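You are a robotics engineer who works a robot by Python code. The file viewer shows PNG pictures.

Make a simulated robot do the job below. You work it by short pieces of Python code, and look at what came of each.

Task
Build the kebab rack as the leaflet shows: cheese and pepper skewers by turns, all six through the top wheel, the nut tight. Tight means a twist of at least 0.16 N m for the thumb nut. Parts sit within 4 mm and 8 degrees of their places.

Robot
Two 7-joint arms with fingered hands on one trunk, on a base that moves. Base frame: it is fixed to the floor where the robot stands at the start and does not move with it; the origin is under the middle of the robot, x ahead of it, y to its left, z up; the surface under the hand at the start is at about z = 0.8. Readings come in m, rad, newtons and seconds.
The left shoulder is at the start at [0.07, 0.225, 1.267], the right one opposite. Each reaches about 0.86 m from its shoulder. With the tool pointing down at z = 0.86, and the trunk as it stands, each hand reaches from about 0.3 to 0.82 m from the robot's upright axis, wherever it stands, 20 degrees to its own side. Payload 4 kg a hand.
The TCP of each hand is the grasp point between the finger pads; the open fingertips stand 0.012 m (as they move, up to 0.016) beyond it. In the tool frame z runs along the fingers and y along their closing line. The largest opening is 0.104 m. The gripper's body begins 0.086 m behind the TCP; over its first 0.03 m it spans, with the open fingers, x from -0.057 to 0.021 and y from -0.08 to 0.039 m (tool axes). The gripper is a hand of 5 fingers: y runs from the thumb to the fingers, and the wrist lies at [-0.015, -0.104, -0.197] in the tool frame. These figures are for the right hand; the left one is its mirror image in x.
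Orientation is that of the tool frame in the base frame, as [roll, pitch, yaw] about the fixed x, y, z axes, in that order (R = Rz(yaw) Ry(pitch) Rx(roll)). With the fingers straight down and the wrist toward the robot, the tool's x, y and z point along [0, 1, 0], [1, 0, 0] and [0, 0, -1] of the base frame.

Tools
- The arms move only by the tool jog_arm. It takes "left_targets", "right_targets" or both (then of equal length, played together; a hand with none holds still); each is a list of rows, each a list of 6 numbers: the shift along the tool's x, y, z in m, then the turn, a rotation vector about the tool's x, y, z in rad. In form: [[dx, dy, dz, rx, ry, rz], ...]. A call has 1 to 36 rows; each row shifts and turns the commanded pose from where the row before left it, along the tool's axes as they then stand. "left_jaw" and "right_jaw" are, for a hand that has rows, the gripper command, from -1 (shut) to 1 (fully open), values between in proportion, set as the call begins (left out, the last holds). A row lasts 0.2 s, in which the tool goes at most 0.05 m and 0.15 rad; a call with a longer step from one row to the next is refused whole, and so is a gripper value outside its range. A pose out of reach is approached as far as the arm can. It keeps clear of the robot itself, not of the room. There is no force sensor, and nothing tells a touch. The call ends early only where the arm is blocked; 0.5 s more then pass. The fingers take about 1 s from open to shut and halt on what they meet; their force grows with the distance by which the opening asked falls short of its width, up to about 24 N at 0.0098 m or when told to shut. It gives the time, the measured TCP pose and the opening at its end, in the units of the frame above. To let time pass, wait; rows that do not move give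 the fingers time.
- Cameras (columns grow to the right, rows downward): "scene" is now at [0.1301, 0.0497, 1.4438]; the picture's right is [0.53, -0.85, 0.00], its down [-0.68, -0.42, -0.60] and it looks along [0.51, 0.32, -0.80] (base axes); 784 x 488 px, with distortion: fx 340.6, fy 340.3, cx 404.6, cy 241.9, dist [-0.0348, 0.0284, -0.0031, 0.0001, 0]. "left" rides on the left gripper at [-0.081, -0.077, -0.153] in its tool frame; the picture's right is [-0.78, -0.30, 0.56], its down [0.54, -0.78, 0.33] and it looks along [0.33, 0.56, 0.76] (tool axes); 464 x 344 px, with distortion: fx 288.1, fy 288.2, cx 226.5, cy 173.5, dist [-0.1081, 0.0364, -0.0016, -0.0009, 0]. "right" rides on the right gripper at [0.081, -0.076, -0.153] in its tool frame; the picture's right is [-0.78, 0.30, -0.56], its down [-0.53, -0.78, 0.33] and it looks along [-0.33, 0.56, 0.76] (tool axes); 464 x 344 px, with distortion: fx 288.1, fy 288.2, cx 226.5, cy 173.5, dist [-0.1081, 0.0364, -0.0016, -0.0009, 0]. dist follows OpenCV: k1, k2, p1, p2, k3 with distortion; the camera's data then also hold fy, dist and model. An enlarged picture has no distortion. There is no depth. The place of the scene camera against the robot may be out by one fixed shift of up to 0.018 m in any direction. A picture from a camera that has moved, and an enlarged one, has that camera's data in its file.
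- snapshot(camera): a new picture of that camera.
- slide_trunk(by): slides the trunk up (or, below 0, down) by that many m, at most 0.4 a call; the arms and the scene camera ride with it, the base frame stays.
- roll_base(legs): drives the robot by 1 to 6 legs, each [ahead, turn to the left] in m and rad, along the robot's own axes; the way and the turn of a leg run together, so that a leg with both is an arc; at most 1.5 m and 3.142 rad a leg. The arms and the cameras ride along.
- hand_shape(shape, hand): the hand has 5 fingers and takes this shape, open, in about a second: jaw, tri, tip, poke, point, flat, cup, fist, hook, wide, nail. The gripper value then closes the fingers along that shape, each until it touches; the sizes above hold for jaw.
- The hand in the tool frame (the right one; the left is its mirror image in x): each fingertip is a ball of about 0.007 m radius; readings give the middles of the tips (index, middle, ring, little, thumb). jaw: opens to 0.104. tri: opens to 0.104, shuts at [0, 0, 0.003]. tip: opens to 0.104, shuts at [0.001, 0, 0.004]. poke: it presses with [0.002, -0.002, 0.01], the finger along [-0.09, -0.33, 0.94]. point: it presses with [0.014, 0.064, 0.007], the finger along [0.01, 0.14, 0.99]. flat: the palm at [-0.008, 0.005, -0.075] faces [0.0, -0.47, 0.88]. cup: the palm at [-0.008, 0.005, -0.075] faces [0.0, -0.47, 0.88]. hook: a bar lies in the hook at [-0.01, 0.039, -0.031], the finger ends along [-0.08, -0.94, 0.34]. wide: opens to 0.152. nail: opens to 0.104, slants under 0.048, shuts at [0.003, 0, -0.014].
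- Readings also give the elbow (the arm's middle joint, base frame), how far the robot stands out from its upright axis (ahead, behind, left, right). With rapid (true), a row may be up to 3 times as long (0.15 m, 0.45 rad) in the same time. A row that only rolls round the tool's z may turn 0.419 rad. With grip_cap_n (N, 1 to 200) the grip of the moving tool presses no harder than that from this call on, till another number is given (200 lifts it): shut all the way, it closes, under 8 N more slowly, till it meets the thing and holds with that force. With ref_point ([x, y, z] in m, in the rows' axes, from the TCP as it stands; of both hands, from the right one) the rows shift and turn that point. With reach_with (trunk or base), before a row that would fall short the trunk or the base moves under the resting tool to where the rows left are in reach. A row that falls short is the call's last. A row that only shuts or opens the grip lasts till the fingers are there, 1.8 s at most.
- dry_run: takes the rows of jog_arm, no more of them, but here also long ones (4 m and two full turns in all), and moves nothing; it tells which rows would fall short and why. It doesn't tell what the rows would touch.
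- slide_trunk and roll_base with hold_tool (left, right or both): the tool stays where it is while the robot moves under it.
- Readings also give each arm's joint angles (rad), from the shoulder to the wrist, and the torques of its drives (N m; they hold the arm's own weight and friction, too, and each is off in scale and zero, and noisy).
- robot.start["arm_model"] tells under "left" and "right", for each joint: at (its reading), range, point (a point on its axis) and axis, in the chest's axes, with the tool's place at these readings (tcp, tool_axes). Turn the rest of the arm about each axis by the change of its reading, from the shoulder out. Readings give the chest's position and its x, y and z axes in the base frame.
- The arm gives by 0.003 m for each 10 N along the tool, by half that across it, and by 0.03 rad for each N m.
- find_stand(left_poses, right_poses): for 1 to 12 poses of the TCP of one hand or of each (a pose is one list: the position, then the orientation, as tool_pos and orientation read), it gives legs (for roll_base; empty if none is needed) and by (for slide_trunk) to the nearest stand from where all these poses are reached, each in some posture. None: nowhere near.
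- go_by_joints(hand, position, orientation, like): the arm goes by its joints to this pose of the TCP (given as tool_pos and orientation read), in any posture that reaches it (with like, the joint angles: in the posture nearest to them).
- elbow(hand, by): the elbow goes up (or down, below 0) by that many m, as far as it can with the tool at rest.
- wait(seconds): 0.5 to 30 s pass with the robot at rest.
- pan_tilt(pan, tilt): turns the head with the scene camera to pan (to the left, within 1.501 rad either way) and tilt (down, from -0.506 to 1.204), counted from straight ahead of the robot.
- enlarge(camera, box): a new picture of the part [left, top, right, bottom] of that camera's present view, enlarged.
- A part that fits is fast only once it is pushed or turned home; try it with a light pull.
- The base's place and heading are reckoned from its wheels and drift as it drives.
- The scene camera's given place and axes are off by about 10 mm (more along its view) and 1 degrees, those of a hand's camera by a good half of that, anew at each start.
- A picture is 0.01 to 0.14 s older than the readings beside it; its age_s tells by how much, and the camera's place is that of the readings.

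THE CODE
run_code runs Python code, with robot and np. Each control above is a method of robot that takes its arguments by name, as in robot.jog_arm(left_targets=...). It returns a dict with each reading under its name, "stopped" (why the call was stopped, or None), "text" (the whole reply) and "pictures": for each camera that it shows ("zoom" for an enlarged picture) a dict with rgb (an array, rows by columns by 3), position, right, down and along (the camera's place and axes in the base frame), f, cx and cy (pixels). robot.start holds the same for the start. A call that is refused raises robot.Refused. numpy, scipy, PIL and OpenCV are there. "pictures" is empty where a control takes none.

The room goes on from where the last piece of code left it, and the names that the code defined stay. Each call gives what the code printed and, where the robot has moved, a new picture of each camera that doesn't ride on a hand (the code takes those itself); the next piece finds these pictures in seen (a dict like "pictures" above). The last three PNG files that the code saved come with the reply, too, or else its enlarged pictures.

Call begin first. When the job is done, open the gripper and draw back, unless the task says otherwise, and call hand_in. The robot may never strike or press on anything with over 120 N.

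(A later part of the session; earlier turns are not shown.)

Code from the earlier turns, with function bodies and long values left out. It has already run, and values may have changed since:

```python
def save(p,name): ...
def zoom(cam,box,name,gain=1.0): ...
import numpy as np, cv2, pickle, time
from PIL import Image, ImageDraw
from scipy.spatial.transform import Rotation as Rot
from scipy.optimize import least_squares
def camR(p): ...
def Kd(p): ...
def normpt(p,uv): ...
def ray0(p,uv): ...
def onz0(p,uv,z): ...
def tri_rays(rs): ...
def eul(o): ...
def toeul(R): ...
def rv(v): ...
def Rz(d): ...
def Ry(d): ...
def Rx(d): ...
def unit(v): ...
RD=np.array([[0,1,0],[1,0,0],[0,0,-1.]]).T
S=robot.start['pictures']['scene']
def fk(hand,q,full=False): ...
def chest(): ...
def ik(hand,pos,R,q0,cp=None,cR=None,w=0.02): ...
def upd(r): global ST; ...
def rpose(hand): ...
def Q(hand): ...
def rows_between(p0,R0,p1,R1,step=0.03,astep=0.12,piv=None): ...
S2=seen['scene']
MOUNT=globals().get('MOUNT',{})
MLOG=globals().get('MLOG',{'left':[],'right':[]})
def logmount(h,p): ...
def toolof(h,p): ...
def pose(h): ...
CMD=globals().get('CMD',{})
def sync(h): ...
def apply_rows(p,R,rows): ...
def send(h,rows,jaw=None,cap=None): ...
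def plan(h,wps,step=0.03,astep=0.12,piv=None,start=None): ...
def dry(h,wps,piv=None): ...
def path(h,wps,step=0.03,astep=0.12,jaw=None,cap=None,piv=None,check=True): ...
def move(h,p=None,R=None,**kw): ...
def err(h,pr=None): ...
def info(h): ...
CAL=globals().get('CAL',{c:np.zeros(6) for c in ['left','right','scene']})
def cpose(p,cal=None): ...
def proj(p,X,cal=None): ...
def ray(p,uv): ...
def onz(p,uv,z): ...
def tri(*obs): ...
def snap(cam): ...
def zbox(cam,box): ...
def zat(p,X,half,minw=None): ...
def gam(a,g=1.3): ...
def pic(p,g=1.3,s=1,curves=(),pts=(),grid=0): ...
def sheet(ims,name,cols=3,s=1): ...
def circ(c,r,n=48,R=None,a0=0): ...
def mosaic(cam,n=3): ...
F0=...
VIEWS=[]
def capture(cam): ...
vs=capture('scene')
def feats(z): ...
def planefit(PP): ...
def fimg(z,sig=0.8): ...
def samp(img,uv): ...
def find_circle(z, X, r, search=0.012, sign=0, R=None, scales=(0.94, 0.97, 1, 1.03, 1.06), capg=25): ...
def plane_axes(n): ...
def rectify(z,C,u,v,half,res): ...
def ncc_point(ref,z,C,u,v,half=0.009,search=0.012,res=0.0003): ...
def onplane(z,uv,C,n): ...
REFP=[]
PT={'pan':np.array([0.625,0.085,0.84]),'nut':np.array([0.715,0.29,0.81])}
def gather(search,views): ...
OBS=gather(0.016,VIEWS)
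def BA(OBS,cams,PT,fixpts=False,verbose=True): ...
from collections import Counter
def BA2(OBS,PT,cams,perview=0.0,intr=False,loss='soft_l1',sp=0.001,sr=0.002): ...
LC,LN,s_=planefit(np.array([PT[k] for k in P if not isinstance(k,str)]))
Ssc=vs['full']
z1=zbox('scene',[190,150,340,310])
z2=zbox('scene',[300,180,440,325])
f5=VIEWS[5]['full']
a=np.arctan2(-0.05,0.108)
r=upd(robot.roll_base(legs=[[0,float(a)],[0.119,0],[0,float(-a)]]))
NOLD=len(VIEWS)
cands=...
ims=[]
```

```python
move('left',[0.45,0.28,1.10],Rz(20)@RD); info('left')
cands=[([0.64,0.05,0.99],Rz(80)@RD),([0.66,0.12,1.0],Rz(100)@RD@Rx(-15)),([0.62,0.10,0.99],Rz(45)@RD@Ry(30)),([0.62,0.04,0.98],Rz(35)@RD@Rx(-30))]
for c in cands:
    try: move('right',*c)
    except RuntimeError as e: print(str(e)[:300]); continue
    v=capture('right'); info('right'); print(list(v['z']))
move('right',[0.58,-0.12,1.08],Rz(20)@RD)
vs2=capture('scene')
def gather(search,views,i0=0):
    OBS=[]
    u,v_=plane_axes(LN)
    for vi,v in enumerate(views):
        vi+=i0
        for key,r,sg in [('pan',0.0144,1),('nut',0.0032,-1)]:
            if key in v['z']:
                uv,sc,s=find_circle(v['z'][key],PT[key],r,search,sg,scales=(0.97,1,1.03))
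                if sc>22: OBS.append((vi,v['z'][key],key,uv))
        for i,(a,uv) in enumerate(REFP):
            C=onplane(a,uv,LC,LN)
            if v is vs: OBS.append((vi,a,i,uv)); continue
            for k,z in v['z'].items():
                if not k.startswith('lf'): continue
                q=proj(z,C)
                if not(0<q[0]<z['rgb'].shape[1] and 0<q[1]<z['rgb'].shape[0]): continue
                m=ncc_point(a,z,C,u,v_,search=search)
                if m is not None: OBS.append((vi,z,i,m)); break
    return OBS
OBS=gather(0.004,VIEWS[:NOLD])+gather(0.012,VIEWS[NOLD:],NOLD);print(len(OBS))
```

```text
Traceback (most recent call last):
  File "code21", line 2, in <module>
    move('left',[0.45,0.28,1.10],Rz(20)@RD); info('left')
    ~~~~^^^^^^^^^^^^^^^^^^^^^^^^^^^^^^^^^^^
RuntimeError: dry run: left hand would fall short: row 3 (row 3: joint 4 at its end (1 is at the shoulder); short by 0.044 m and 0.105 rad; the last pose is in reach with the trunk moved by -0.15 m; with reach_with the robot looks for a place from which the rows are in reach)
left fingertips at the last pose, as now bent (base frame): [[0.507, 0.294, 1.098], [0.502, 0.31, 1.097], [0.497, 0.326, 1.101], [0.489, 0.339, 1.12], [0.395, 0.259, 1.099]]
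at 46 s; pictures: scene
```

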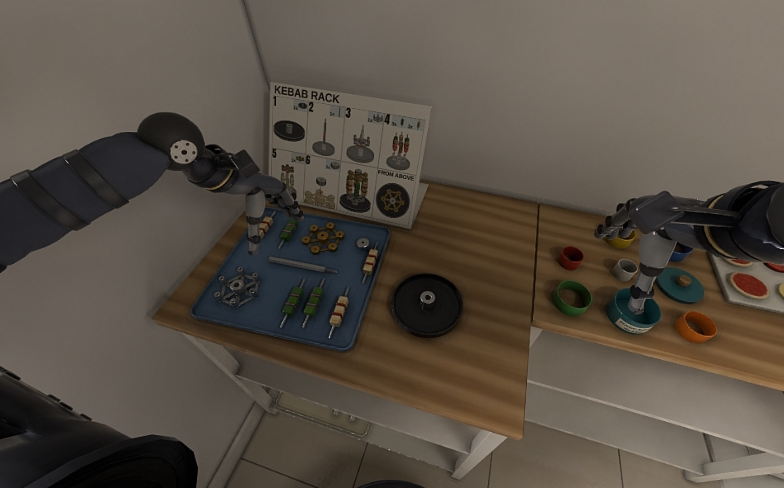

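```python
def BA3(OBS,PT,cams,sp=0.0007,sr=0.001):
    cnt=Counter(o[2] for o in OBS);keys=[k for k in cnt if cnt[k]>=3];OBS=[o for o in OBS if o[2] in keys]
    ki={k:i for i,k in enumerate(keys)};nc=6*len(cams)+3;vis=sorted(set(o[0] for o in OBS));vi=np.array([vis.index(o[0]) for o in OBS]);nv=6*len(vis)
    old=np.array([o[0]<NOLD for o in OBS])
    Rs=np.array([camR(o[1]) for o in OBS]);Os=np.array([o[1]['position'] for o in OBS],float)
    nn=np.array([normpt(o[1],o[3])[0] for o in OBS]);pi=np.array([ki[o[2]] for o in OBS]);ci=np.array([cams.index(o[1]['cam']) for o in OBS])
    wt=np.array([1. for o in OBS])/0.1
    def res(x,raw=False):
        C=x[:nc-3].reshape(-1,6);T=x[nc-3:nc];V=x[nc:nc+nv].reshape(-1,6);P=x[nc+nv:].reshape(-1,3)[pi].copy()
        P[old]=P[old]@rv([0,0,T[2]]).T+[T[0],T[1],0]
        D=P-Os-V[vi,:3];D=D-np.cross(V[vi,3:],D)
        Y=np.einsum('nji,nj->ni',Rs,D)-C[ci,:3]
        Y=np.einsum('nji,nj->ni',Rot.from_rotvec(C[:,3:6]).as_matrix()[ci],Y)
        e=(Y[:,:2]/Y[:,2:]-nn)*1000
        if raw:return e
        return np.r_[(e*wt[:,None]).ravel(),(C[:,:3]/0.02).ravel(),(C[:,3:6]/0.03).ravel(),(V/np.array([sp]*3+[sr]*3)).ravel()]
    x0=np.r_[np.concatenate([CAL[c] for c in cams]),np.zeros(3+nv),np.array([PT[k] for k in keys]).ravel()]
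    s=least_squares(res,x0,x_scale=0.001,max_nfev=15)
    s=least_squares(res,s.x,x_scale=0.001,loss='soft_l1',f_scale=3,max_nfev=25)
    x=s.x;e=res(x,True);C=x[:nc-3].reshape(-1,6);V=x[nc:nc+nv].reshape(-1,6)
    sd=np.sqrt(np.diag(np.linalg.pinv(s.jac.T@s.jac)))
    for i,c in enumerate(cams): print(c,(C[i,:3]*1000).round(2),np.degrees(C[i,3:6]).round(3),'sd',(sd[6*i:6*i+6]*1000).round(2))
    print('stand',x[nc-3:nc])
    for j,v in enumerate(vis):
        m=vi==j;print(v,cams[ci[m][0]],m.sum(),'med',np.median(np.linalg.norm(e[m],axis=1)).round(2),'max',np.linalg.norm(e[m],axis=1).max().round(2),(V[j,:3]*1000).round(2),(V[j,3:]*1000).round(2))
    P={k:x[nc+nv:].reshape(-1,3)[ki[k]] for k in keys};print(P['pan'],P['nut'],s.cost)
    return C,dict(zip(vis,V)),P,x[nc-3:nc]
out=BA3(OBS,PT,['right','scene','left'])
for h in ['left','right']:
    M=MLOG[h];print(h,len(M),np.mean([m[1] for m in M],0),np.std([m[1] for m in M],0),np.std([Rot.from_matrix(m[0]@MOUNT[h][0].T).as_rotvec() for m in M],0))
```

```text
right [  1.65  -4.63 -11.99] [ 0.105 -0.496  0.232] sd [0.65 0.83 1.36 0.99 0.98 1.52]
scene [ 6.38 -0.53 -2.06] [-0.205 -0.064 -0.966] sd [2.09 1.41 4.49 1.62 1.64 1.83]
left [-6.26  0.44 -7.49] [-0.167 -0.011 -0.037] sd [2.07 2.06 1.75 1.65 1.47 1.85]
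stand [-0.0075  0.0153 -0.0204]
0 right 1 med 0.01 max 0.01 [0.82 0.04 0.19] [ 0.03 -0.65  0.  ]
1 left 28 med 0.03 max 0.09 [-0.    0.    0.01] [0. 0. 0.]
2 right 2 med 0.01 max 0.01 [-0.12 -0.06 -0.5 ] [-0.41  0.34 -0.19]
3 right 31 med 0.02 max 0.14 [ 0.51  0.53 -0.13] [0.11 0.04 0.39]
4 right 24 med 0.03 max 0.08 [ 0.59 -0.75 -0.82] [ 0.28 -0.09 -0.78]
5 right 32 med 0.03 max 0.08 [-0.63  0.87  0.09] [0.29 0.27 0.44]
6 right 23 med 0.05 max 0.11 [-0.9  -0.03  0.59] [ 0.17  0.35 -0.28]
7 right 1 med 0.0 max 0.0 [ 0.17 -0.3   0.04] [-0.2  -0.13 -0.11]
8 right 21 med 0.03 max 0.1 [-0.46 -0.25  0.5 ] [-0.26 -0.15  0.52]
9 scene 35 med 0.07 max 0.22 [ 0.   -0.01  0.  ] [-0.01 -0.    0.01]
[0.6307 0.0831 0.8362] [0.7189 0.2906 0.8181] 39.12451172336726
left 11 [-0.0811 -0.0772 -0.1533] [0.0008 0.0007 0.0007] [0.0008 0.0012 0.0011]
right 9 [ 0.0815 -0.0763 -0.1523] [0.001  0.0007 0.0006] [0.0015 0.002  0.0013]
at 46 s; pictures: none, as the robot has not moved
```

```python
move('left',[0.52,0.38,1.06],Rz(15)@RD); info('left')
cands=[([0.64,0.05,0.99],Rz(80)@RD),([0.66,0.12,1.0],Rz(100)@RD@Rx(-15)),([0.62,0.10,0.99],Rz(45)@RD@Ry(30)),([0.62,0.04,0.98],Rz(35)@RD@Rx(-30))]
for c in cands:
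    try: move('right',*c)
    except RuntimeError as e: print(str(e)[:300]); continue
    v=capture('right'); info('right'); print(list(v['z']))
move('right',[0.60,-0.12,1.08],Rz(20)@RD)
vs2=capture('scene')
def gather(search,views,i0=0):
    OBS=[]
    u,v_=plane_axes(LN)
    for vi,v in enumerate(views):
        vi+=i0
        for key,r,sg in [('pan',0.0144,1),('nut',0.0032,-1)]:
            if key in v['z']:
                uv,sc,s=find_circle(v['z'][key],PT[key],r,search,sg,scales=(0.97,1,1.03))
                if sc>22: OBS.append((vi,v['z'][key],key,uv))
        for i,(a,uv) in enumerate(REFP):
            C=onplane(a,uv,LC,LN)
            if v is vs: OBS.append((vi,a,i,uv)); continue
            for k,z in v['z'].items():
                if not k.startswith('lf'): continue
                q=proj(z,C)
                if not(0<q[0]<z['rgb'].shape[1] and 0<q[1]<z['rgb'].shape[0]): continue
                m=ncc_point(a,z,C,u,v_,search=search)
                if m is not None: OBS.append((vi,z,i,m)); break
    return OBS
OBS=OBS+gather(0.010,VIEWS[NOLD:],NOLD);print(len(OBS))
out=BA3(OBS,PT,['right','scene','left'])
for h in ['left','right']:
    M=MLOG[h];print(h,len(M),np.mean([m[1] for m in M],0),np.std([m[1] for m in M],0),np.std([Rot.from_matrix(m[0]@MOUNT[h][0].T).as_rotvec() for m in M],0))
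```

```text
left pos [0.5191 0.3798 1.061 ] err mm [-0.91 -0.18  1.01] deg [-0.13 -0.18  0.36] w 0.1037 elbow [0.1465, 0.482, 1.1474] q [-0.39  1.16  0.61  2.28  0.96 -1.45  0.68] chest [0.1104, -0.051, 1.2669] out [0.579, 0.27, 0.607, 0.518]
right pos [0.6399 0.0486 0.9897] err mm [-0.06 -1.38 -0.27] deg [ 0.14 -0.06  0.03] w 0.1041 elbow [0.4844, -0.3241, 1.1421] q [ 1.16  0.2  -1.23  1.41  1.32 -1.12 -0.32] chest [0.1106, -0.0511, 1.2674] out [0.595, 0.27, 0.608, 0.345]
['pan', 'nut', 'top', 'lf1', 'lf2', 'lf3', 'lf4', 'lf5']
right pos [0.6608 0.119  0.998 ] err mm [ 0.84 -1.   -1.97] deg [-0.3   0.26  0.12] w 0.1041 elbow [0.4854, -0.248, 1.1402] q [ 1.15 -0.03 -1.1   0.95  1.7  -1.14 -1.03] chest [0.1104, -0.0498, 1.2657] out [0.649, 0.27, 0.609, 0.308]
['pan', 'nut', 'top', 'wheel', 'lf1', 'lf2', 'lf3', 'lf4', 'lf5']
right pos [0.621  0.0984 0.9891] err mm [ 1.01 -1.57 -0.85] deg [ 0.15  0.19 -0.28] w 0.1041 elbow [0.4744, -0.3253, 1.1195] q [ 1.09  0.2  -1.24  1.42  1.3  -0.93  0.45] chest [0.1112, -0.0509, 1.2662] out [0.596, 0.27, 0.608, 0.344]
['pan', 'nut', 'top', 'wheel', 'lf1', 'lf2', 'lf3', 'lf4']
right pos [0.6215 0.0403 0.98  ] err mm [ 1.48  0.31 -0.03] deg [-0.13 -0.19 -0.03] w 0.1041 elbow [0.4084, -0.3825, 1.0505] q [ 0.8   0.38 -1.3   1.96 -0.03 -0.98  1.01] chest [0.1112, -0.0508, 1.2661] out [0.58, 0.27, 0.608, 0.396]
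['pan', 'nut', 'top', 'lf1', 'lf2', 'lf3', 'lf4']
438
right [  1.85  -4.52 -11.81] [ 0.107 -0.523  0.224] sd [0.44 0.44 0.7  0.65 0.67 0.84]
scene [ 7.24 -0.73 -1.13] [-0.229 -0.057 -0.949] sd [0.76 0.83 1.59 1.04 1.   1.1 ]
left [-5.11  0.18 -6.78] [-0.155  0.004 -0.016] sd [0.53 0.45 0.73 0.74 0.71 0.9 ]
stand [-0.0011  0.0011  0.0011]
0 right 1 med 0.01 max 0.01 [ 0.76 -0.08  0.18] [-0.06 -0.61 -0.02]
1 left 29 med 0.04 max 0.13 [0.13 0.2  0.79] [0.1  0.14 0.59]
2 right 2 med 0.01 max 0.01 [-0.09 -0.01 -0.6 ] [-0.49  0.38 -0.22]
3 right 31 med 0.04 max 0.19 [ 0.47  0.42 -0.12] [0.28 0.38 0.29]
4 right 25 med 0.03 max 0.11 [ 0.54 -0.84 -0.8 ] [ 0.57  0.3  -0.99]
5 right 32 med 0.04 max 0.13 [-0.68  0.8   0.16] [0.27 0.76 0.32]
6 right 23 med 0.08 max 0.15 [-0.88 -0.2   0.54] [ 0.42  0.48 -0.28]
7 right 1 med 0.0 max 0.0 [ 0.14 -0.38  0.01] [-0.26 -0.1  -0.13]
8 right 21 med 0.07 max 0.13 [-0.49 -0.19  0.53] [-0.49  0.41  0.39]
9 scene 41 med 0.1 max 0.28 [0.06 0.29 0.05] [0.1  0.15 0.35]
10 left 18 med 0.03 max 0.21 [ 0.87  0.17 -0.15] [-0.01 -0.02 -0.28]
11 left 3 med 0.04 max 0.04 [-0.34 -0.41 -0.05] [-0.64  0.2   0.03]
12 left 2 med 0.0 max 0.0 [0.75 0.45 0.08] [ 0.34 -0.54  0.17]
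13 left 4 med 0.01 max 0.02 [-0.28 -0.14 -1.03] [-0.4   1.31  0.34]
14 left 14 med 0.04 max 0.15 [-0.44 -0.26  0.71] [-0.01 -0.46 -0.18]
15 left 9 med 0.03 max 0.08 [ 0.51  0.16 -0.04] [ 0.17 -1.65 -0.12]
16 left 25 med 0.03 max 0.14 [-0.35  0.12  0.26] [ 0.32  0.1  -1.45]
17 left 17 med 0.03 max 0.13 [-0.06 -0.35 -0.33] [-0.9  -0.03  0.27]
18 right 29 med 0.04 max 0.12 [-0.19  0.87 -0.69] [-0.29 -0.38  2.79]
19 right 3 med 0.02 max 0.03 [0.18 0.07 0.39] [ 0.32 -1.19  1.01]
20 right 29 med 0.07 max 0.2 [0.14 0.75 0.15] [ 0.29  1.22 -0.67]
21 right 32 med 0.03 max 0.09 [-0.7  -1.18 -0.11] [ 0.39 -0.79 -1.58]
22 scene 40 med 0.04 max 0.13 [-0.05 -0.3  -0.05] [-0.11 -0.16 -0.34]
[0.6257 0.0834 0.8366] [0.718  0.2884 0.8186] 118.15558987502637
left 11 [-0.0811 -0.0772 -0.1533] [0.0008 0.0007 0.0007] [0.0008 0.0012 0.0011]
right 13 [ 0.0814 -0.0766 -0.1525] [0.0008 0.0008 0.0005] [0.0014 0.002  0.0013]
at 57 s; pictures: scene, 299_zoom.png, 300_zoom.png, 301_zoom.png
```

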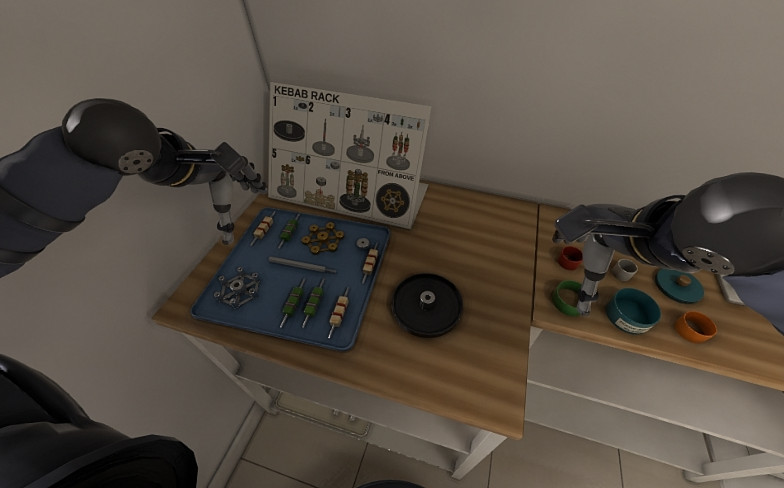

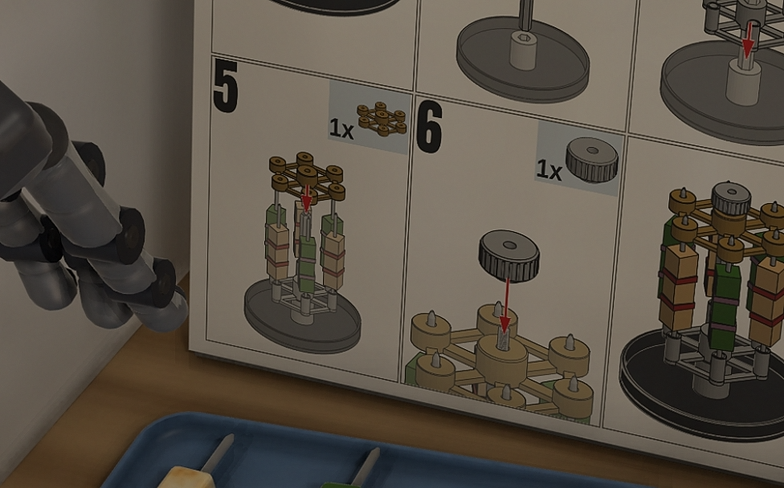

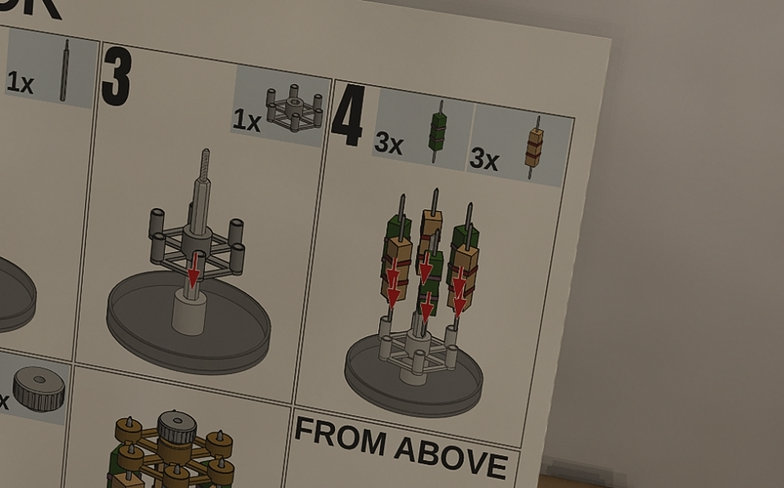

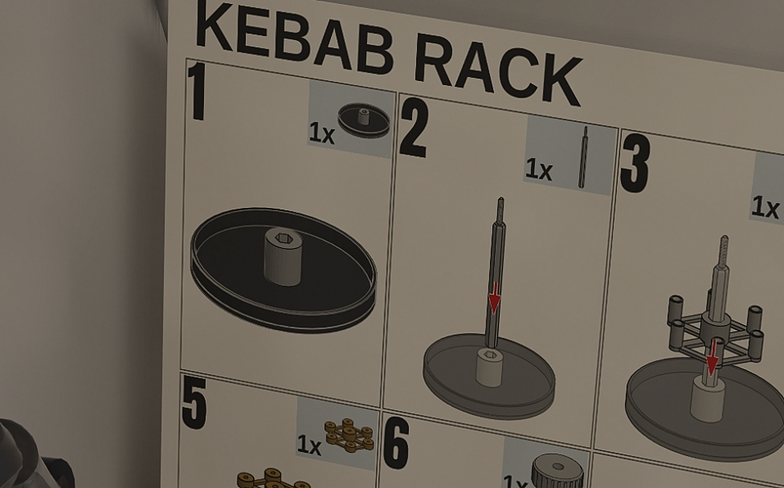

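```python
C,V,P,Tst=out
for i,c in enumerate(['right','scene','left']): CAL[c]=C[i].copy()
PT.update(P)
lib6=r'''
def cpose(p,cal=None):
    if '_pose' in p: return p['_pose']
    c=CAL[p['cam']] if cal is None else cal[p['cam']]
    if '_R' not in p: p['_R']=camR(p)
    R=p['_R'];return np.array(p['position'],float)+R@c[:3],R@rv(c[3:6])
def setcorr(ps,dv):
    for p in ps:
        p.pop('_pose',None);R=camR(p);c=CAL[p['cam']];R=rv(dv[3:])@R
        p['_pose']=(np.array(p['position'],float)+dv[:3]+R@c[:3],R@rv(c[3:6]))
def inview(z,X,m=10):
    q=proj(z,np.array(X,float));H,W=z['rgb'].shape[:2];return m<q[0]<W-m and m<q[1]<H-m
def mcircle(zs,X,r,search=0.003,sign=0,minsc=12,scales=(0.94,0.97,1,1.03,1.06),verbose=False,R=None):
    X=np.array(X,float)
    for it in range(2):
        ob=[]
        for z in zs:
            if not inview(z,X): continue
            uv,sc,s=find_circle(z,X,r,search if it==0 else 0.0012,sign,R,scales if it==0 else (0.98,1,1.02))
            if sc>minsc: ob.append((z,uv,s,sc))
        while True:
            X,e=tri(*[(o[0],o[1]) for o in ob])
            if e.max()<0.0004 or len(ob)<=2: break
            ob.pop(int(e.argmax()))
        r=r*np.median([o[2] for o in ob])
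    if verbose: print(len(ob),(e*1000).round(2),[round(o[3]) for o in ob])
    return X,r,len(ob),e.max()
def topview(z,C,half,res=0.0002,g=1.3,R=None):
    # picture up = +x, picture left = +y
    gr=np.arange(-half,half+res/2,res);A,B=np.meshgrid(gr,-gr)
    u,v=(np.array([0,-1,0]),np.array([1,0,0])) if R is None else R
    X=np.array(C)+A[...,None]*u+B[...,None]*v;uv=np.clip(proj(z,X.reshape(-1,3)),-10,5000).reshape(len(gr),len(gr),2).astype(np.float32)
    a=cv2.remap(gam(z['rgb'],g),uv[...,0],uv[...,1],cv2.INTER_CUBIC)
    n=len(gr);c=(n-1)/2
    for k in range(-int(half*1000/5),int(half*1000/5)+1):
        q=int(round(c+k*0.005/res));L=8 if k%2==0 else 4
        col=(255,0,0) if k==0 else (255,255,0)
        for (p0,p1) in [((q,0),(q,L)),((0,q),(L,q)),((q,n-1),(q,n-1-L)),((n-1,q),(n-1-L,q))]: cv2.line(a,p0,p1,col,1)
    cv2.drawMarker(a,(int(round(c)),int(round(c))),(255,0,0),cv2.MARKER_CROSS,7,1)
    return a
'''
open('lib6.py','w').write(lib6); exec(lib6)
for vi,v in enumerate(VIEWS):
    ps=[v['full']]+list(v['z'].values())
    setcorr(ps,V[vi])
    if vi<NOLD:
        Rt=rv([0,0,Tst[2]]);t=np.array([Tst[0],Tst[1],0])
        for p in ps: o,R=p['_pose'];p['_pose']=(Rt.T@(o-t),Rt.T@R)
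LC,LN,s_=planefit(np.array([PT[k] for k in P if not isinstance(k,str)]));print(LC,LN,s_)
ZS=lambda k:[v['z'][k] for v in VIEWS if k in v['z']]
print('pan',mcircle(ZS('pan'),PT['pan'],0.0144,sign=1))
print('nut hole',mcircle(ZS('nut'),PT['nut'],0.0032,sign=-1));print('nut top',mcircle(ZS('nut'),PT['nut'],0.014,sign=1,scales=np.arange(0.85,1.15,0.03)))
sheet([topview(ZS('pan')[i],PT['pan'],0.02,0.0001) for i in (3,5,10)]+[topview(ZS('nut')[i],PT['nut'],0.02,0.0001) for i in (1,3,-1)],'a.png',3)
sheet([topview(z,[0.68,0.39,0.815],0.08,0.0004) for z in (vs2['z']['top'],VIEWS[16]['z']['top'],VIEWS[21]['z']['top'])]+[topview(z,[0.47,0.48,0.83],0.08,0.0004) for z in (vs2['z']['wheel'],VIEWS[20]['z']['wheel'],VIEWS[5]['z']['wheel'])],'b.png',3)
```

```text
[0.8749 0.3836 0.9362] [-0.8591 -0.1062  0.5007] 3.7823954904655545e-05
pan (array([0.6257, 0.0834, 0.8367]), np.float64(0.015038379980230622), 21, np.float64(0.00012294807787582678))
nut hole (array([0.718 , 0.2884, 0.8186]), np.float64(0.003303012287347029), 19, np.float64(9.81207342541827e-05))
nut top (array([0.7179, 0.2883, 0.8177]), np.float64(0.015003780739846085), 19, np.float64(0.0001978286365977631))
at 57 s; pictures: a.png, b.png
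```

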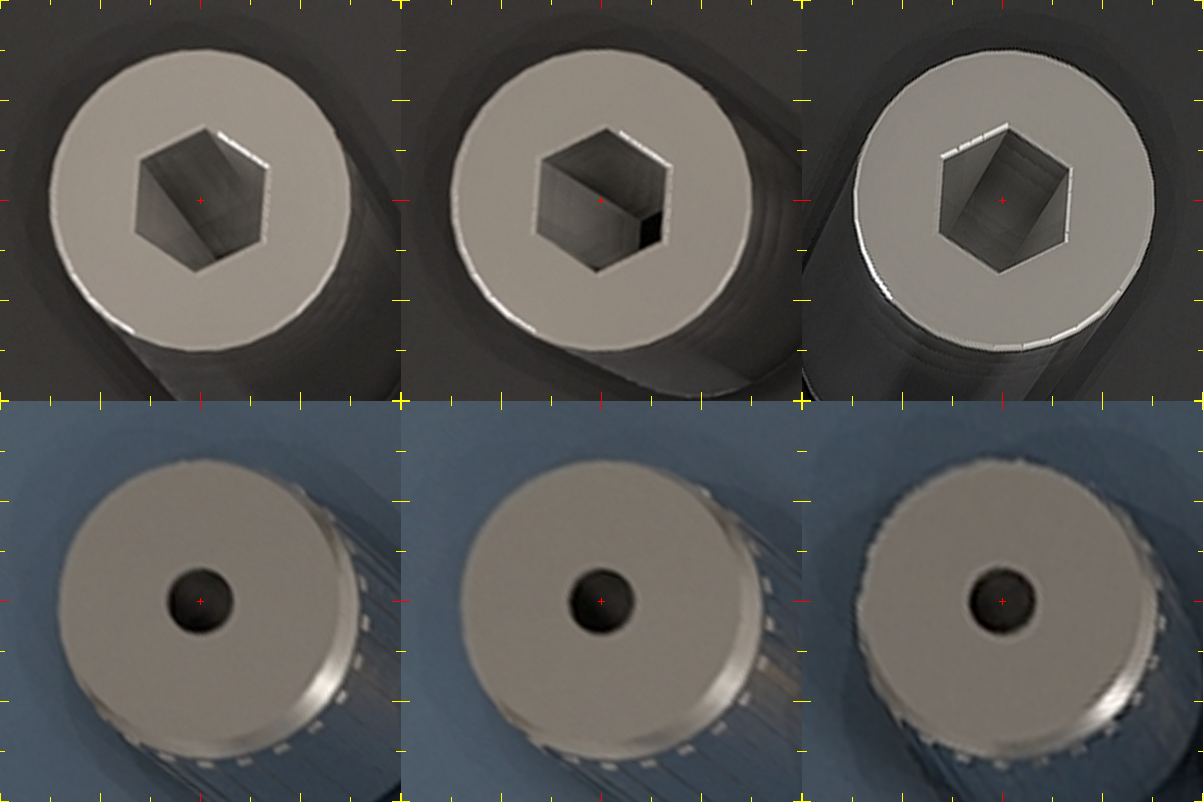

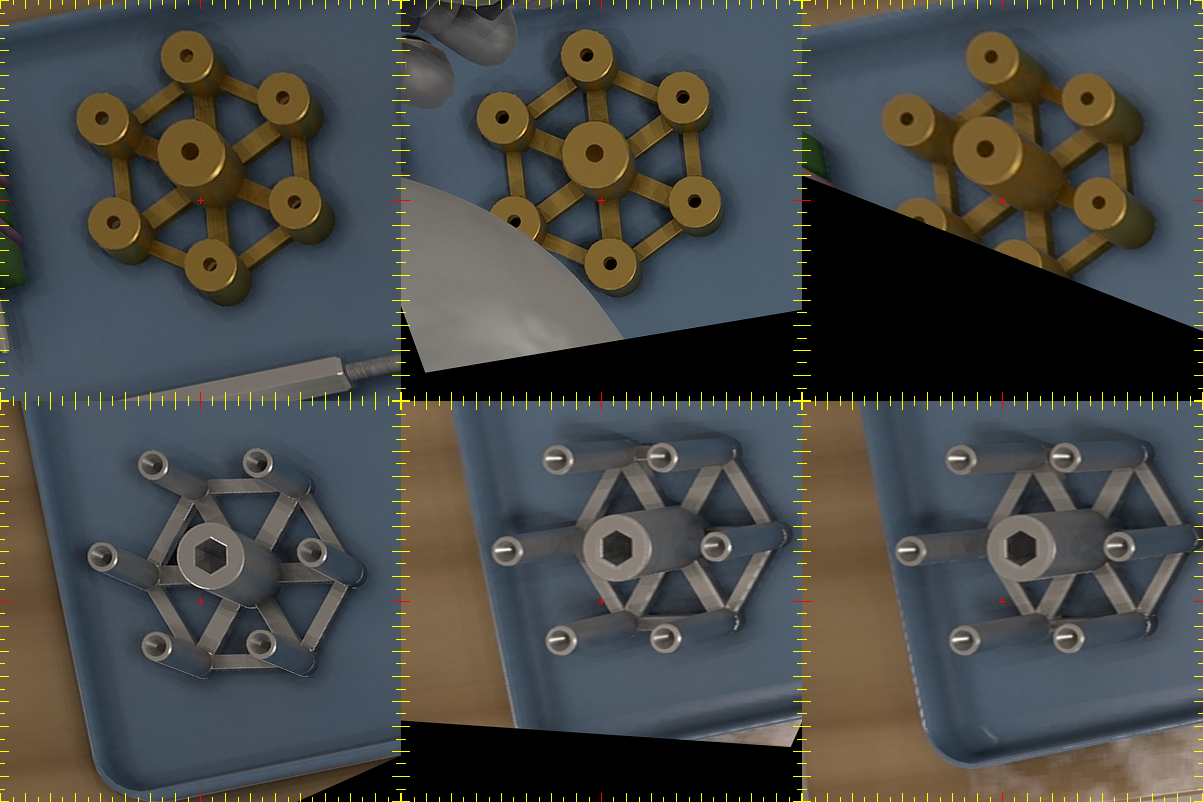

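```python
zt=ZS('top');zw=ZS('wheel')
ct=np.array([0.696,0.391,0.815]);TB=[]
for k in range(6):
    a=np.radians(6.5+60*k);X=ct+0.042*np.array([np.cos(a),np.sin(a),0])
    h=mcircle(zt,X,0.0025,0.004,-1,scales=(0.85,1,1.15));b=mcircle(zt,h[0],0.0103,0.0015,1);TB.append(h[0]);print('boss',h,b)
TB=np.array(TB);ct=TB.mean(0);print(ct,np.linalg.norm(TB-ct,axis=1),np.degrees(np.arctan2(*(TB-ct)[:,[1,0]].T)))
h=mcircle(zt,ct+[0,0,0.007],0.0035,0.006,-1,scales=(0.85,1,1.15));print('hub',h,mcircle(zt,h[0],0.0132,0.0015,0))
cw=np.array([0.4950,0.4715,0.826]);WB=[]
cw,e=tri((vs2['z']['wheel'],proj(vs2['z']['wheel'],[0.47+0.0185,0.48-0.0025,0.83])),(VIEWS[20]['z']['wheel'],proj(VIEWS[20]['z']['wheel'],[0.47+0.0215,0.48-0.0045,0.83])));print(cw,e)
for k in range(6):
    a=np.radians(31+60*k);X=cw+0.042*np.array([np.cos(a),np.sin(a),0])
    b=mcircle(zw,X,0.0058,0.003,0,minsc=8);WB.append(b[0]);print('tube',b)
WB=np.array(WB);cw=WB.mean(0);print(cw,np.linalg.norm(WB-cw,axis=1),np.degrees(np.arctan2(*(WB-cw)[:,[1,0]].T)))
print('hub',mcircle(zw,cw,0.0132,0.005,0,minsc=8))
Ssc=vs2['full']
a=zat(Ssc,[0.605,0.39,0.808],0.06);b=zat(Ssc,[0.53,0.31,0.81],0.07);c=zat(Ssc,[0.67,0.51,0.81],0.07);d=zat(Ssc,[0.68,0.25,0.81],0.06)
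for z in (a,b,c,d): setcorr([z],V[22])
SZ=[a,b,c,d]
sheet([topview(a,[0.605,0.39,0.8085],0.09,0.00025),topview(b,[0.53,0.30,0.812],0.09,0.00025)],'a.png')
sheet([topview(c,[0.67,0.51,0.812],0.09,0.00025),topview(d,[0.68,0.25,0.812],0.09,0.00025)],'b.png')
```

```text
boss (array([0.739 , 0.3964, 0.8135]), np.float64(0.0026041915103711425), 13, np.float64(0.0001014341225351997)) (array([0.7389, 0.3964, 0.8133]), np.float64(0.010526466425107659), 13, np.float64(0.0001464846683261763))
boss (array([0.7139, 0.4302, 0.8137]), np.float64(0.002588532913516307), 11, np.float64(0.00013897185418640097)) (array([0.7138, 0.4302, 0.8132]), np.float64(0.010430636637639273), 8, np.float64(0.0002471703025479775))
boss (array([0.672 , 0.4254, 0.8137]), np.float64(0.002599047724106788), 13, np.float64(0.00033182263921552525)) (array([0.672 , 0.4255, 0.8133]), np.float64(0.010519690333519151), 13, np.float64(0.00027415570029354927))
boss (array([0.6552, 0.3869, 0.8137]), np.float64(0.0026560045977196945), 14, np.float64(0.00013833378351101218)) (array([0.6551, 0.3868, 0.8134]), np.float64(0.010480022024165798), 14, np.float64(0.0001459817910665112))
boss (array([0.6803, 0.353 , 0.8137]), np.float64(0.002679617798239109), 16, np.float64(0.000155381638490385)) (array([0.6802, 0.353 , 0.8133]), np.float64(0.010481954268954069), 16, np.float64(0.0001262793789220758))
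boss (array([0.7221, 0.3578, 0.8136]), np.float64(0.0026739254864415274), 15, np.float64(0.00012787717108113438)) (array([0.722 , 0.3577, 0.8133]), np.float64(0.010486317655979646), 15, np.float64(0.00014956908646840224))
[0.6971 0.3916 0.8137] [0.0422 0.0421 0.0421 0.0421 0.0421 0.0421] [   6.5614   66.4557  126.5516 -173.5392 -113.5561  -53.5319]
hub (array([0.6971, 0.3917, 0.8186]), np.float64(0.0034380722278408733), 14, np.float64(0.00014196295907564074)) (array([0.697 , 0.3917, 0.8179]), np.float64(0.013494509630701673), 13, np.float64(0.0003463190580133676))
[0.4904 0.4814 0.8252] [0.0001 0.0001]
tube (array([0.5262, 0.5018, 0.8265]), np.float64(0.0059388117526713744), 5, np.float64(0.00015672954605516792))
tube (array([0.4893, 0.5222, 0.8265]), np.float64(0.005978439384030257), 6, np.float64(0.00018630880940719))
tube (array([0.4532, 0.5002, 0.8267]), np.float64(0.005990989668978558), 6, np.float64(0.0002773715349559607))
tube (array([0.4541, 0.4582, 0.8267]), np.float64(0.005975809029942324), 5, np.float64(0.0001797798687883412))
tube (array([0.4911, 0.4381, 0.8265]), np.float64(0.0060450066162922094), 6, np.float64(0.000207394190945138))
tube (array([0.5272, 0.4598, 0.8265]), np.float64(0.005972826941841384), 4, np.float64(0.00021074666592795505))
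[0.4902 0.4801 0.8266] [0.0421 0.0421 0.0421 0.0422 0.042  0.0422] [  31.193    91.1717  151.4    -148.8053  -88.7716  -28.7036]
hub (array([0.4902, 0.48  , 0.825 ]), np.float64(0.01358886004804034), 6, np.float64(0.0001571492890656486))
at 57 s; pictures: a.png, b.png
```

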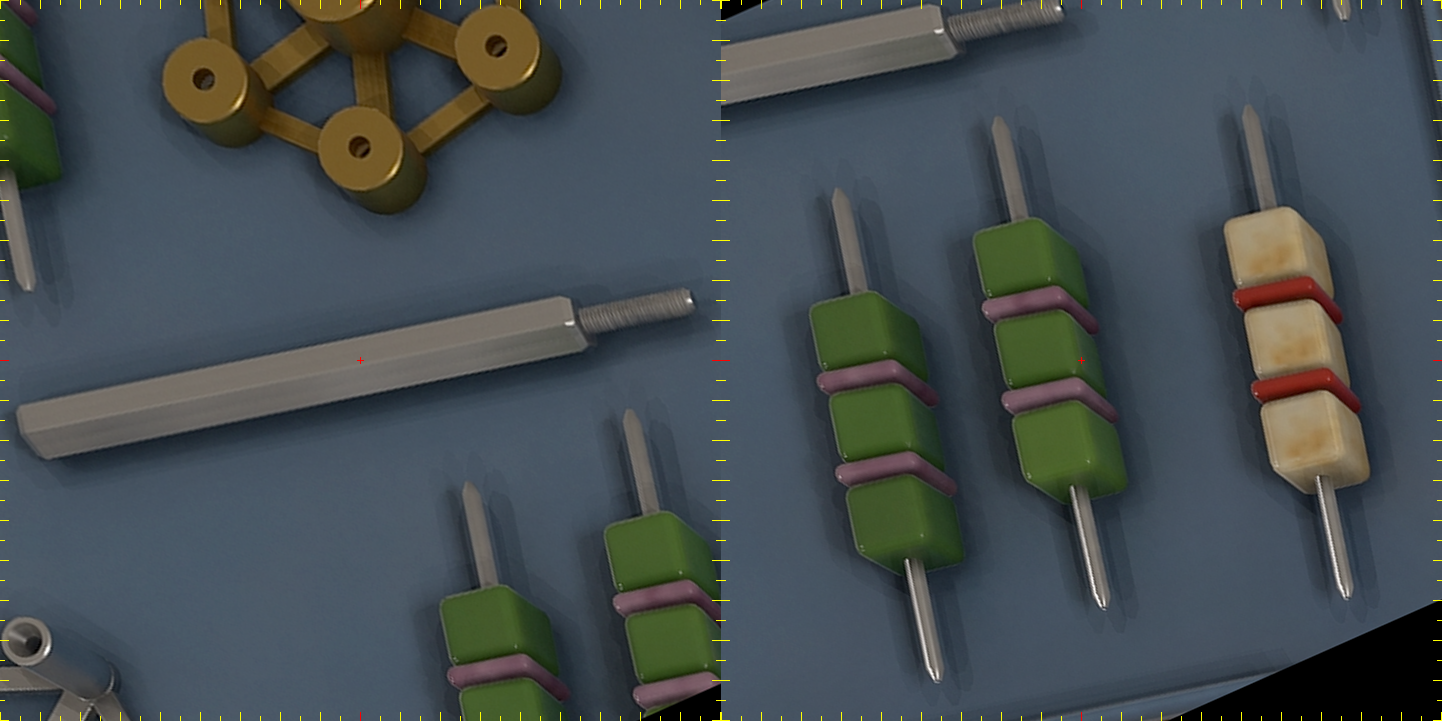

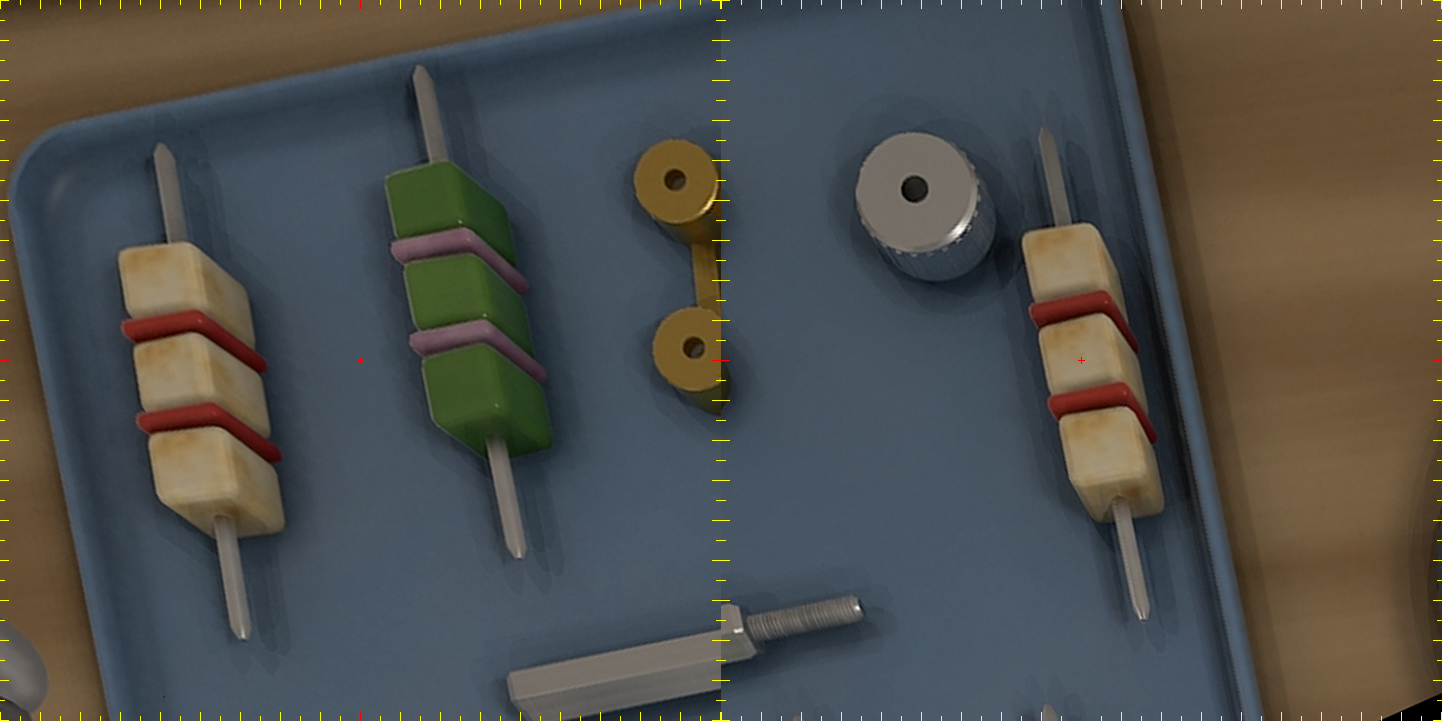

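```python
def grip(h,j,cap=None,n=1):
    return send(h,[[0.]*6]*n,jaw=j,cap=cap)
def shape(h,s): 
    r=upd(robot.hand_shape(shape=s,hand=h)); return r
def tips(h): return np.array(ST[h+'_fingertips'])
move('right',[0.60,-0.02,1.0],Rz(30)@RD@Ry(-10))
ims=[];FT={}
for s in ['jaw','tri','tip','nail']:
    shape('right',s)
    for j in [0.4,0,-0.3,-0.5,-0.7,-0.85,-1]:
        grip('right',j); FT[s,j]=tips('right'); print(s,j,ST['right_width'],(tips('right')*1000).round(0).astype(int).tolist())
        if j==-0.5:
            p=snap('scene');ims.append(pic(zat(p,np.array(CMD['right'][0])+[0,0,0.04],0.09),1.5)); ims.append(pic(snap('right')))
shape('right','jaw')
sheet(ims[0::2],'a.png',2,0.9);sheet(ims[1::2],'b.png',2)
```

```text
jaw 0.4 0.0746 [[6, 43, 4], [-11, 44, 4], [-27, 43, 0], [-43, 45, -15], [0, -44, 3]]
jaw 0 0.0506 [[6, 32, 4], [-11, 33, 4], [-27, 35, 0], [-42, 36, -12], [0, -33, 3]]
jaw -0.3 0.0366 [[6, 25, 4], [-11, 25, 4], [-26, 26, 0], [-42, 28, -12], [0, -24, 3]]
jaw -0.5 0.0278 [[5, 20, 4], [-11, 20, 5], [-27, 21, 0], [-42, 23, -12], [1, -22, 4]]
jaw -0.7 0.0165 [[7, 12, 2], [-11, 12, 4], [-26, 15, 0], [-43, 18, -12], [1, -7, -1]]
jaw -0.85 0.0097 [[6, 9, 2], [-10, 11, 3], [-27, 11, 0], [-43, 14, -12], [2, -6, 1]]
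jaw -1 0.0002 [[7, 5, 5], [-11, 3, 3], [-27, 4, 0], [-43, 6, -12], [0, -1, 1]]
tri 0.4 0.0737 [[9, 44, 4], [-8, 44, 4], [-25, -7, -55], [-36, -9, -62], [0, -44, 3]]
tri 0 0.0507 [[8, 34, 4], [-10, 33, 4], [-25, -7, -55], [-36, -9, -62], [0, -33, 4]]
tri -0.3 0.0372 [[9, 25, 4], [-9, 25, 4], [-25, -7, -55], [-36, -9, -62], [0, -26, 2]]
tri -0.5 0.0251 [[9, 18, 4], [-9, 21, 4], [-25, -7, -56], [-36, -9, -62], [0, -20, 3]]
tri -0.7 0.0147 [[8, 14, 4], [-10, 15, 3], [-25, -7, -56], [-37, -8, -62], [0, -13, 3]]
tri -0.85 0.0081 [[8, 9, 2], [-9, 8, 2], [-25, -7, -59], [-36, -8, -64], [0, -5, 0]]
tri -1 0.0 [[9, 4, 3], [-10, 3, 2], [-25, -7, -59], [-37, -8, -63], [0, -1, 1]]
tip 0.4 0.0749 [[0, 42, 4], [-9, -4, -47], [-25, -7, -56], [-37, -8, -62], [0, -44, 3]]
tip 0 0.0526 [[0, 33, 4], [-9, -4, -47], [-24, -7, -55], [-36, -7, -62], [0, -35, 2]]
tip -0.3 0.0364 [[0, 24, 4], [-9, -4, -47], [-24, -7, -55], [-35, -8, -61], [0, -26, 3]]
tip -0.5 0.0235 [[1, 20, 4], [-9, -4, -47], [-25, -7, -56], [-38, -8, -62], [0, -22, 3]]
tip -0.7 0.0159 [[1, 14, 4], [-9, -4, -47], [-25, -7, -56], [-38, -8, -62], [0, -15, 2]]
tip -0.85 0.0059 [[1, 9, 4], [-9, -4, -47], [-25, -7, -56], [-36, -8, -62], [0, -9, 3]]
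tip -1 0.0 [[3, 4, 4], [-9, -4, -51], [-26, -7, -59], [-36, -8, -64], [-1, -4, 2]]
nail 0.4 0.0719 [[0, 44, 4], [-9, -4, -47], [-25, -7, -55], [-36, -8, -61], [1, -44, 3]]
nail 0 0.0528 [[1, 33, -11], [-9, -4, -47], [-25, -7, -55], [-37, -8, -61], [0, -34, -11]]
nail -0.3 0.0361 [[2, 26, -14], [-9, -4, -47], [-25, -7, -55], [-38, -8, -62], [2, -25, -15]]
nail -0.5 0.0253 [[2, 19, -14], [-9, -4, -47], [-25, -7, -56], [-38, -8, -62], [1, -20, -15]]
nail -0.7 0.0145 [[3, 13, -15], [-9, -4, -48], [-25, -7, -56], [-36, -8, -62], [3, -14, -16]]
nail -0.85 0.0075 [[4, 10, -14], [-8, -4, -47], [-25, -7, -56], [-36, -8, -62], [2, -10, -14]]
nail -1 0.0002 [[5, 5, -14], [-8, -4, -47], [-25, -6, -58], [-36, -8, -63], [3, -6, -15]]
at 95 s; pictures: scene, a.png, b.png
```

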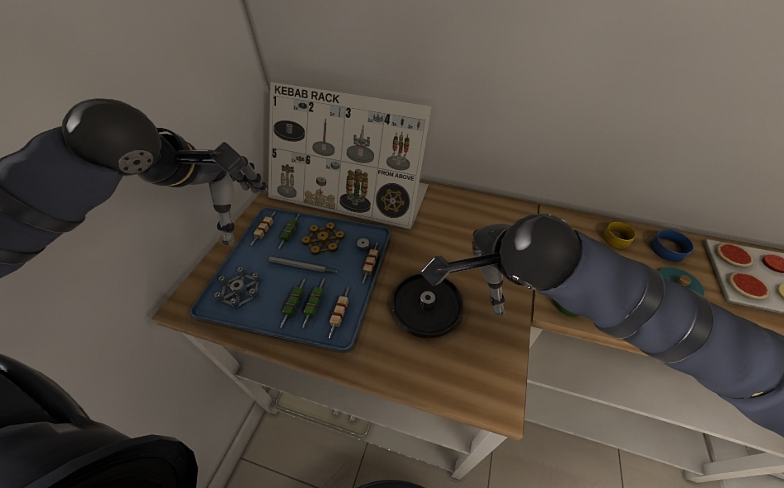

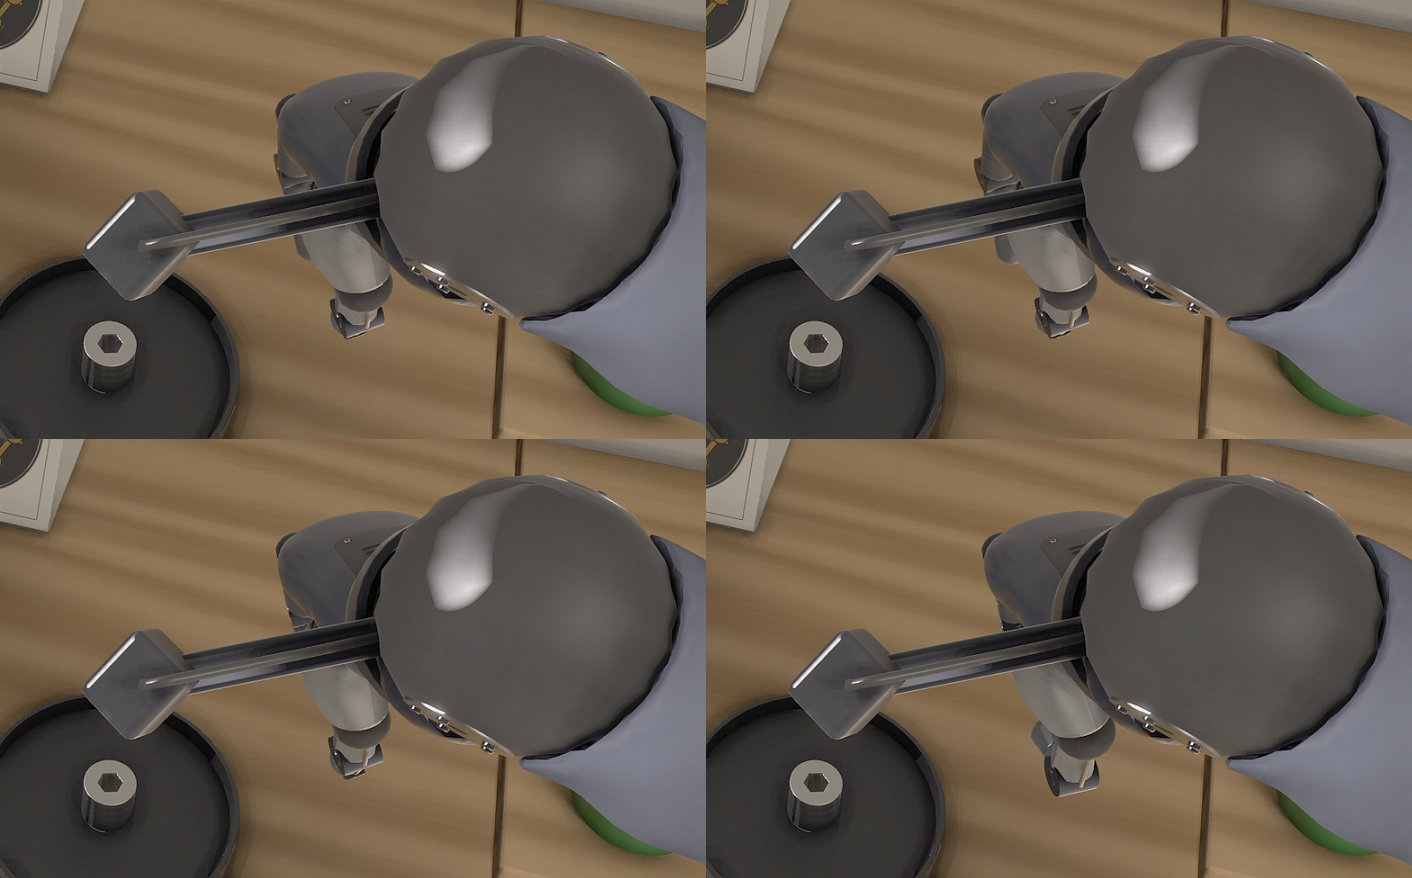

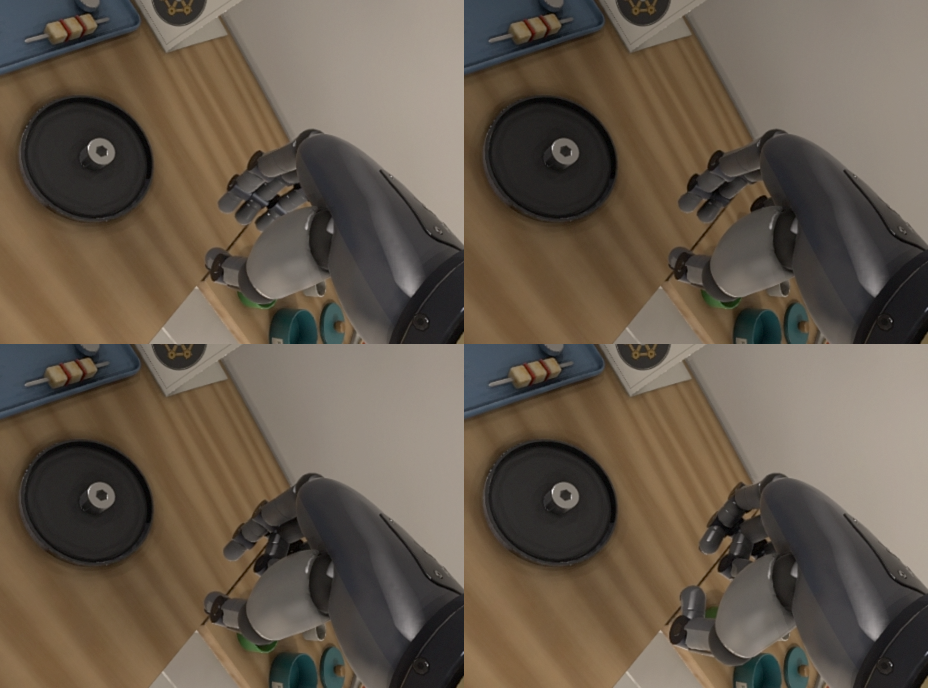

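```python
def RH(h,psi,down=0):
    # hand level, index side up, fingers pointing at azimuth psi, pitched down by `down`
    z=np.array([np.cos(np.radians(psi)),np.sin(np.radians(psi)),0]);x=np.array([0,0,-1. if h=='left' else 1.]);R=np.c_[x,np.cross(z,x),z]
    return R@Ry(down if h=='left' else -down)
move('right',[0.62,-0.14,1.05],Rz(40)@RD)
PAN=np.array([0.6257,0.0834,0.8367])
for psi in (-94,-64,-34):
    print(psi,dry('left',[([0.58,0.25,1.03],RH('left',psi)),([PAN[0],PAN[1],0.98],None),([PAN[0],PAN[1],0.90],None)]).split('\n')[0][:250])
    print(ik('left',[PAN[0],PAN[1],0.90],RH('left',psi),np.array([0.3,0.5,-0.5,1.6,0,0,0]))[0:4:3])
shape('left','tri');grip('left',-0.5)
path('left',[([0.58,0.27,1.03],RH('left',-80,45)),([0.6,0.15,1.0],RH('left',-70))]);info('left')
p=snap('scene');z=zat(p,np.array(CMD['left'][0])+CMD['left'][1]@[0,-0.03,-0.08],0.11)
tp,tR=pose('left')
Image.fromarray(topview(z,tp+tR@[-0.005,-0.03,-0.07],0.11,0.00025,1.5,R=(tR[:,2],tR[:,1]))).save('a.png')
```

```text
-94 every row is in reach
(array([ 0.1156,  0.1437,  0.1636,  1.3021,  1.7445, -1.1956, -0.1393]), array([[0.1798, 0.1048, 1.2665],
       [0.1798, 0.1748, 1.2664],
       [0.1911, 0.1889, 1.1691],
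       [0.2369, 0.2252, 0.9448],
       [0.3303, 0.2464, 0.9122],
       [0.5353, 0.2874, 0.8849],
       [0.5653, 0.2413, 0.885 ]]))
-64 every row is in reach
(array([-0.0031,  0.6398, -0.6315,  1.6377,  0.8345,  0.319 ,  1.2779]), array([[0.1798, 0.1048, 1.2665],
       [0.1798, 0.1748, 1.2664],
       [0.1795, 0.2339, 1.187 ],
       [0.1949, 0.3623, 0.9946],
       [0.2757, 0.3228, 0.9482],
       [0.4454, 0.215 , 0.885 ],
       [0.4944, 0.1899, 0.885 ]]))
-34 left hand would fall short: row 9, 10 (row 9: the arm would meet the robot's body; short by 0.048 m and 0.0 rad; another posture of the arm reaches the last pose; with reach_with the robot looks for a place from which the rows are in reach)
(array([-0.3002, -0.0861, -0.1275,  1.7225,  0.7655,  0.2133,  0.6956]), array([[0.1798, 0.1048, 1.2665],
       [0.1798, 0.1748, 1.2664],
       [0.1506, 0.1662, 1.1722],
       [0.1016, 0.1438, 0.9468],
       [0.1963, 0.1305, 0.9136],
       [0.4038, 0.1072, 0.8849],
       [0.4587, 0.11  , 0.885 ]]))
left pos [0.6032 0.1502 1.0031] err mm [3.17 0.21 3.15] deg [ 0.21 -0.18  0.28] w 0.0253 elbow [0.1275, 0.2687, 0.955] q [-0.22  0.27  0.2   1.93  1.66 -0.67  0.27] chest [0.1098, -0.0505, 1.2662] out [0.591, 0.27, 0.408, 0.508]
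at 102 s; pictures: scene, a.png
```

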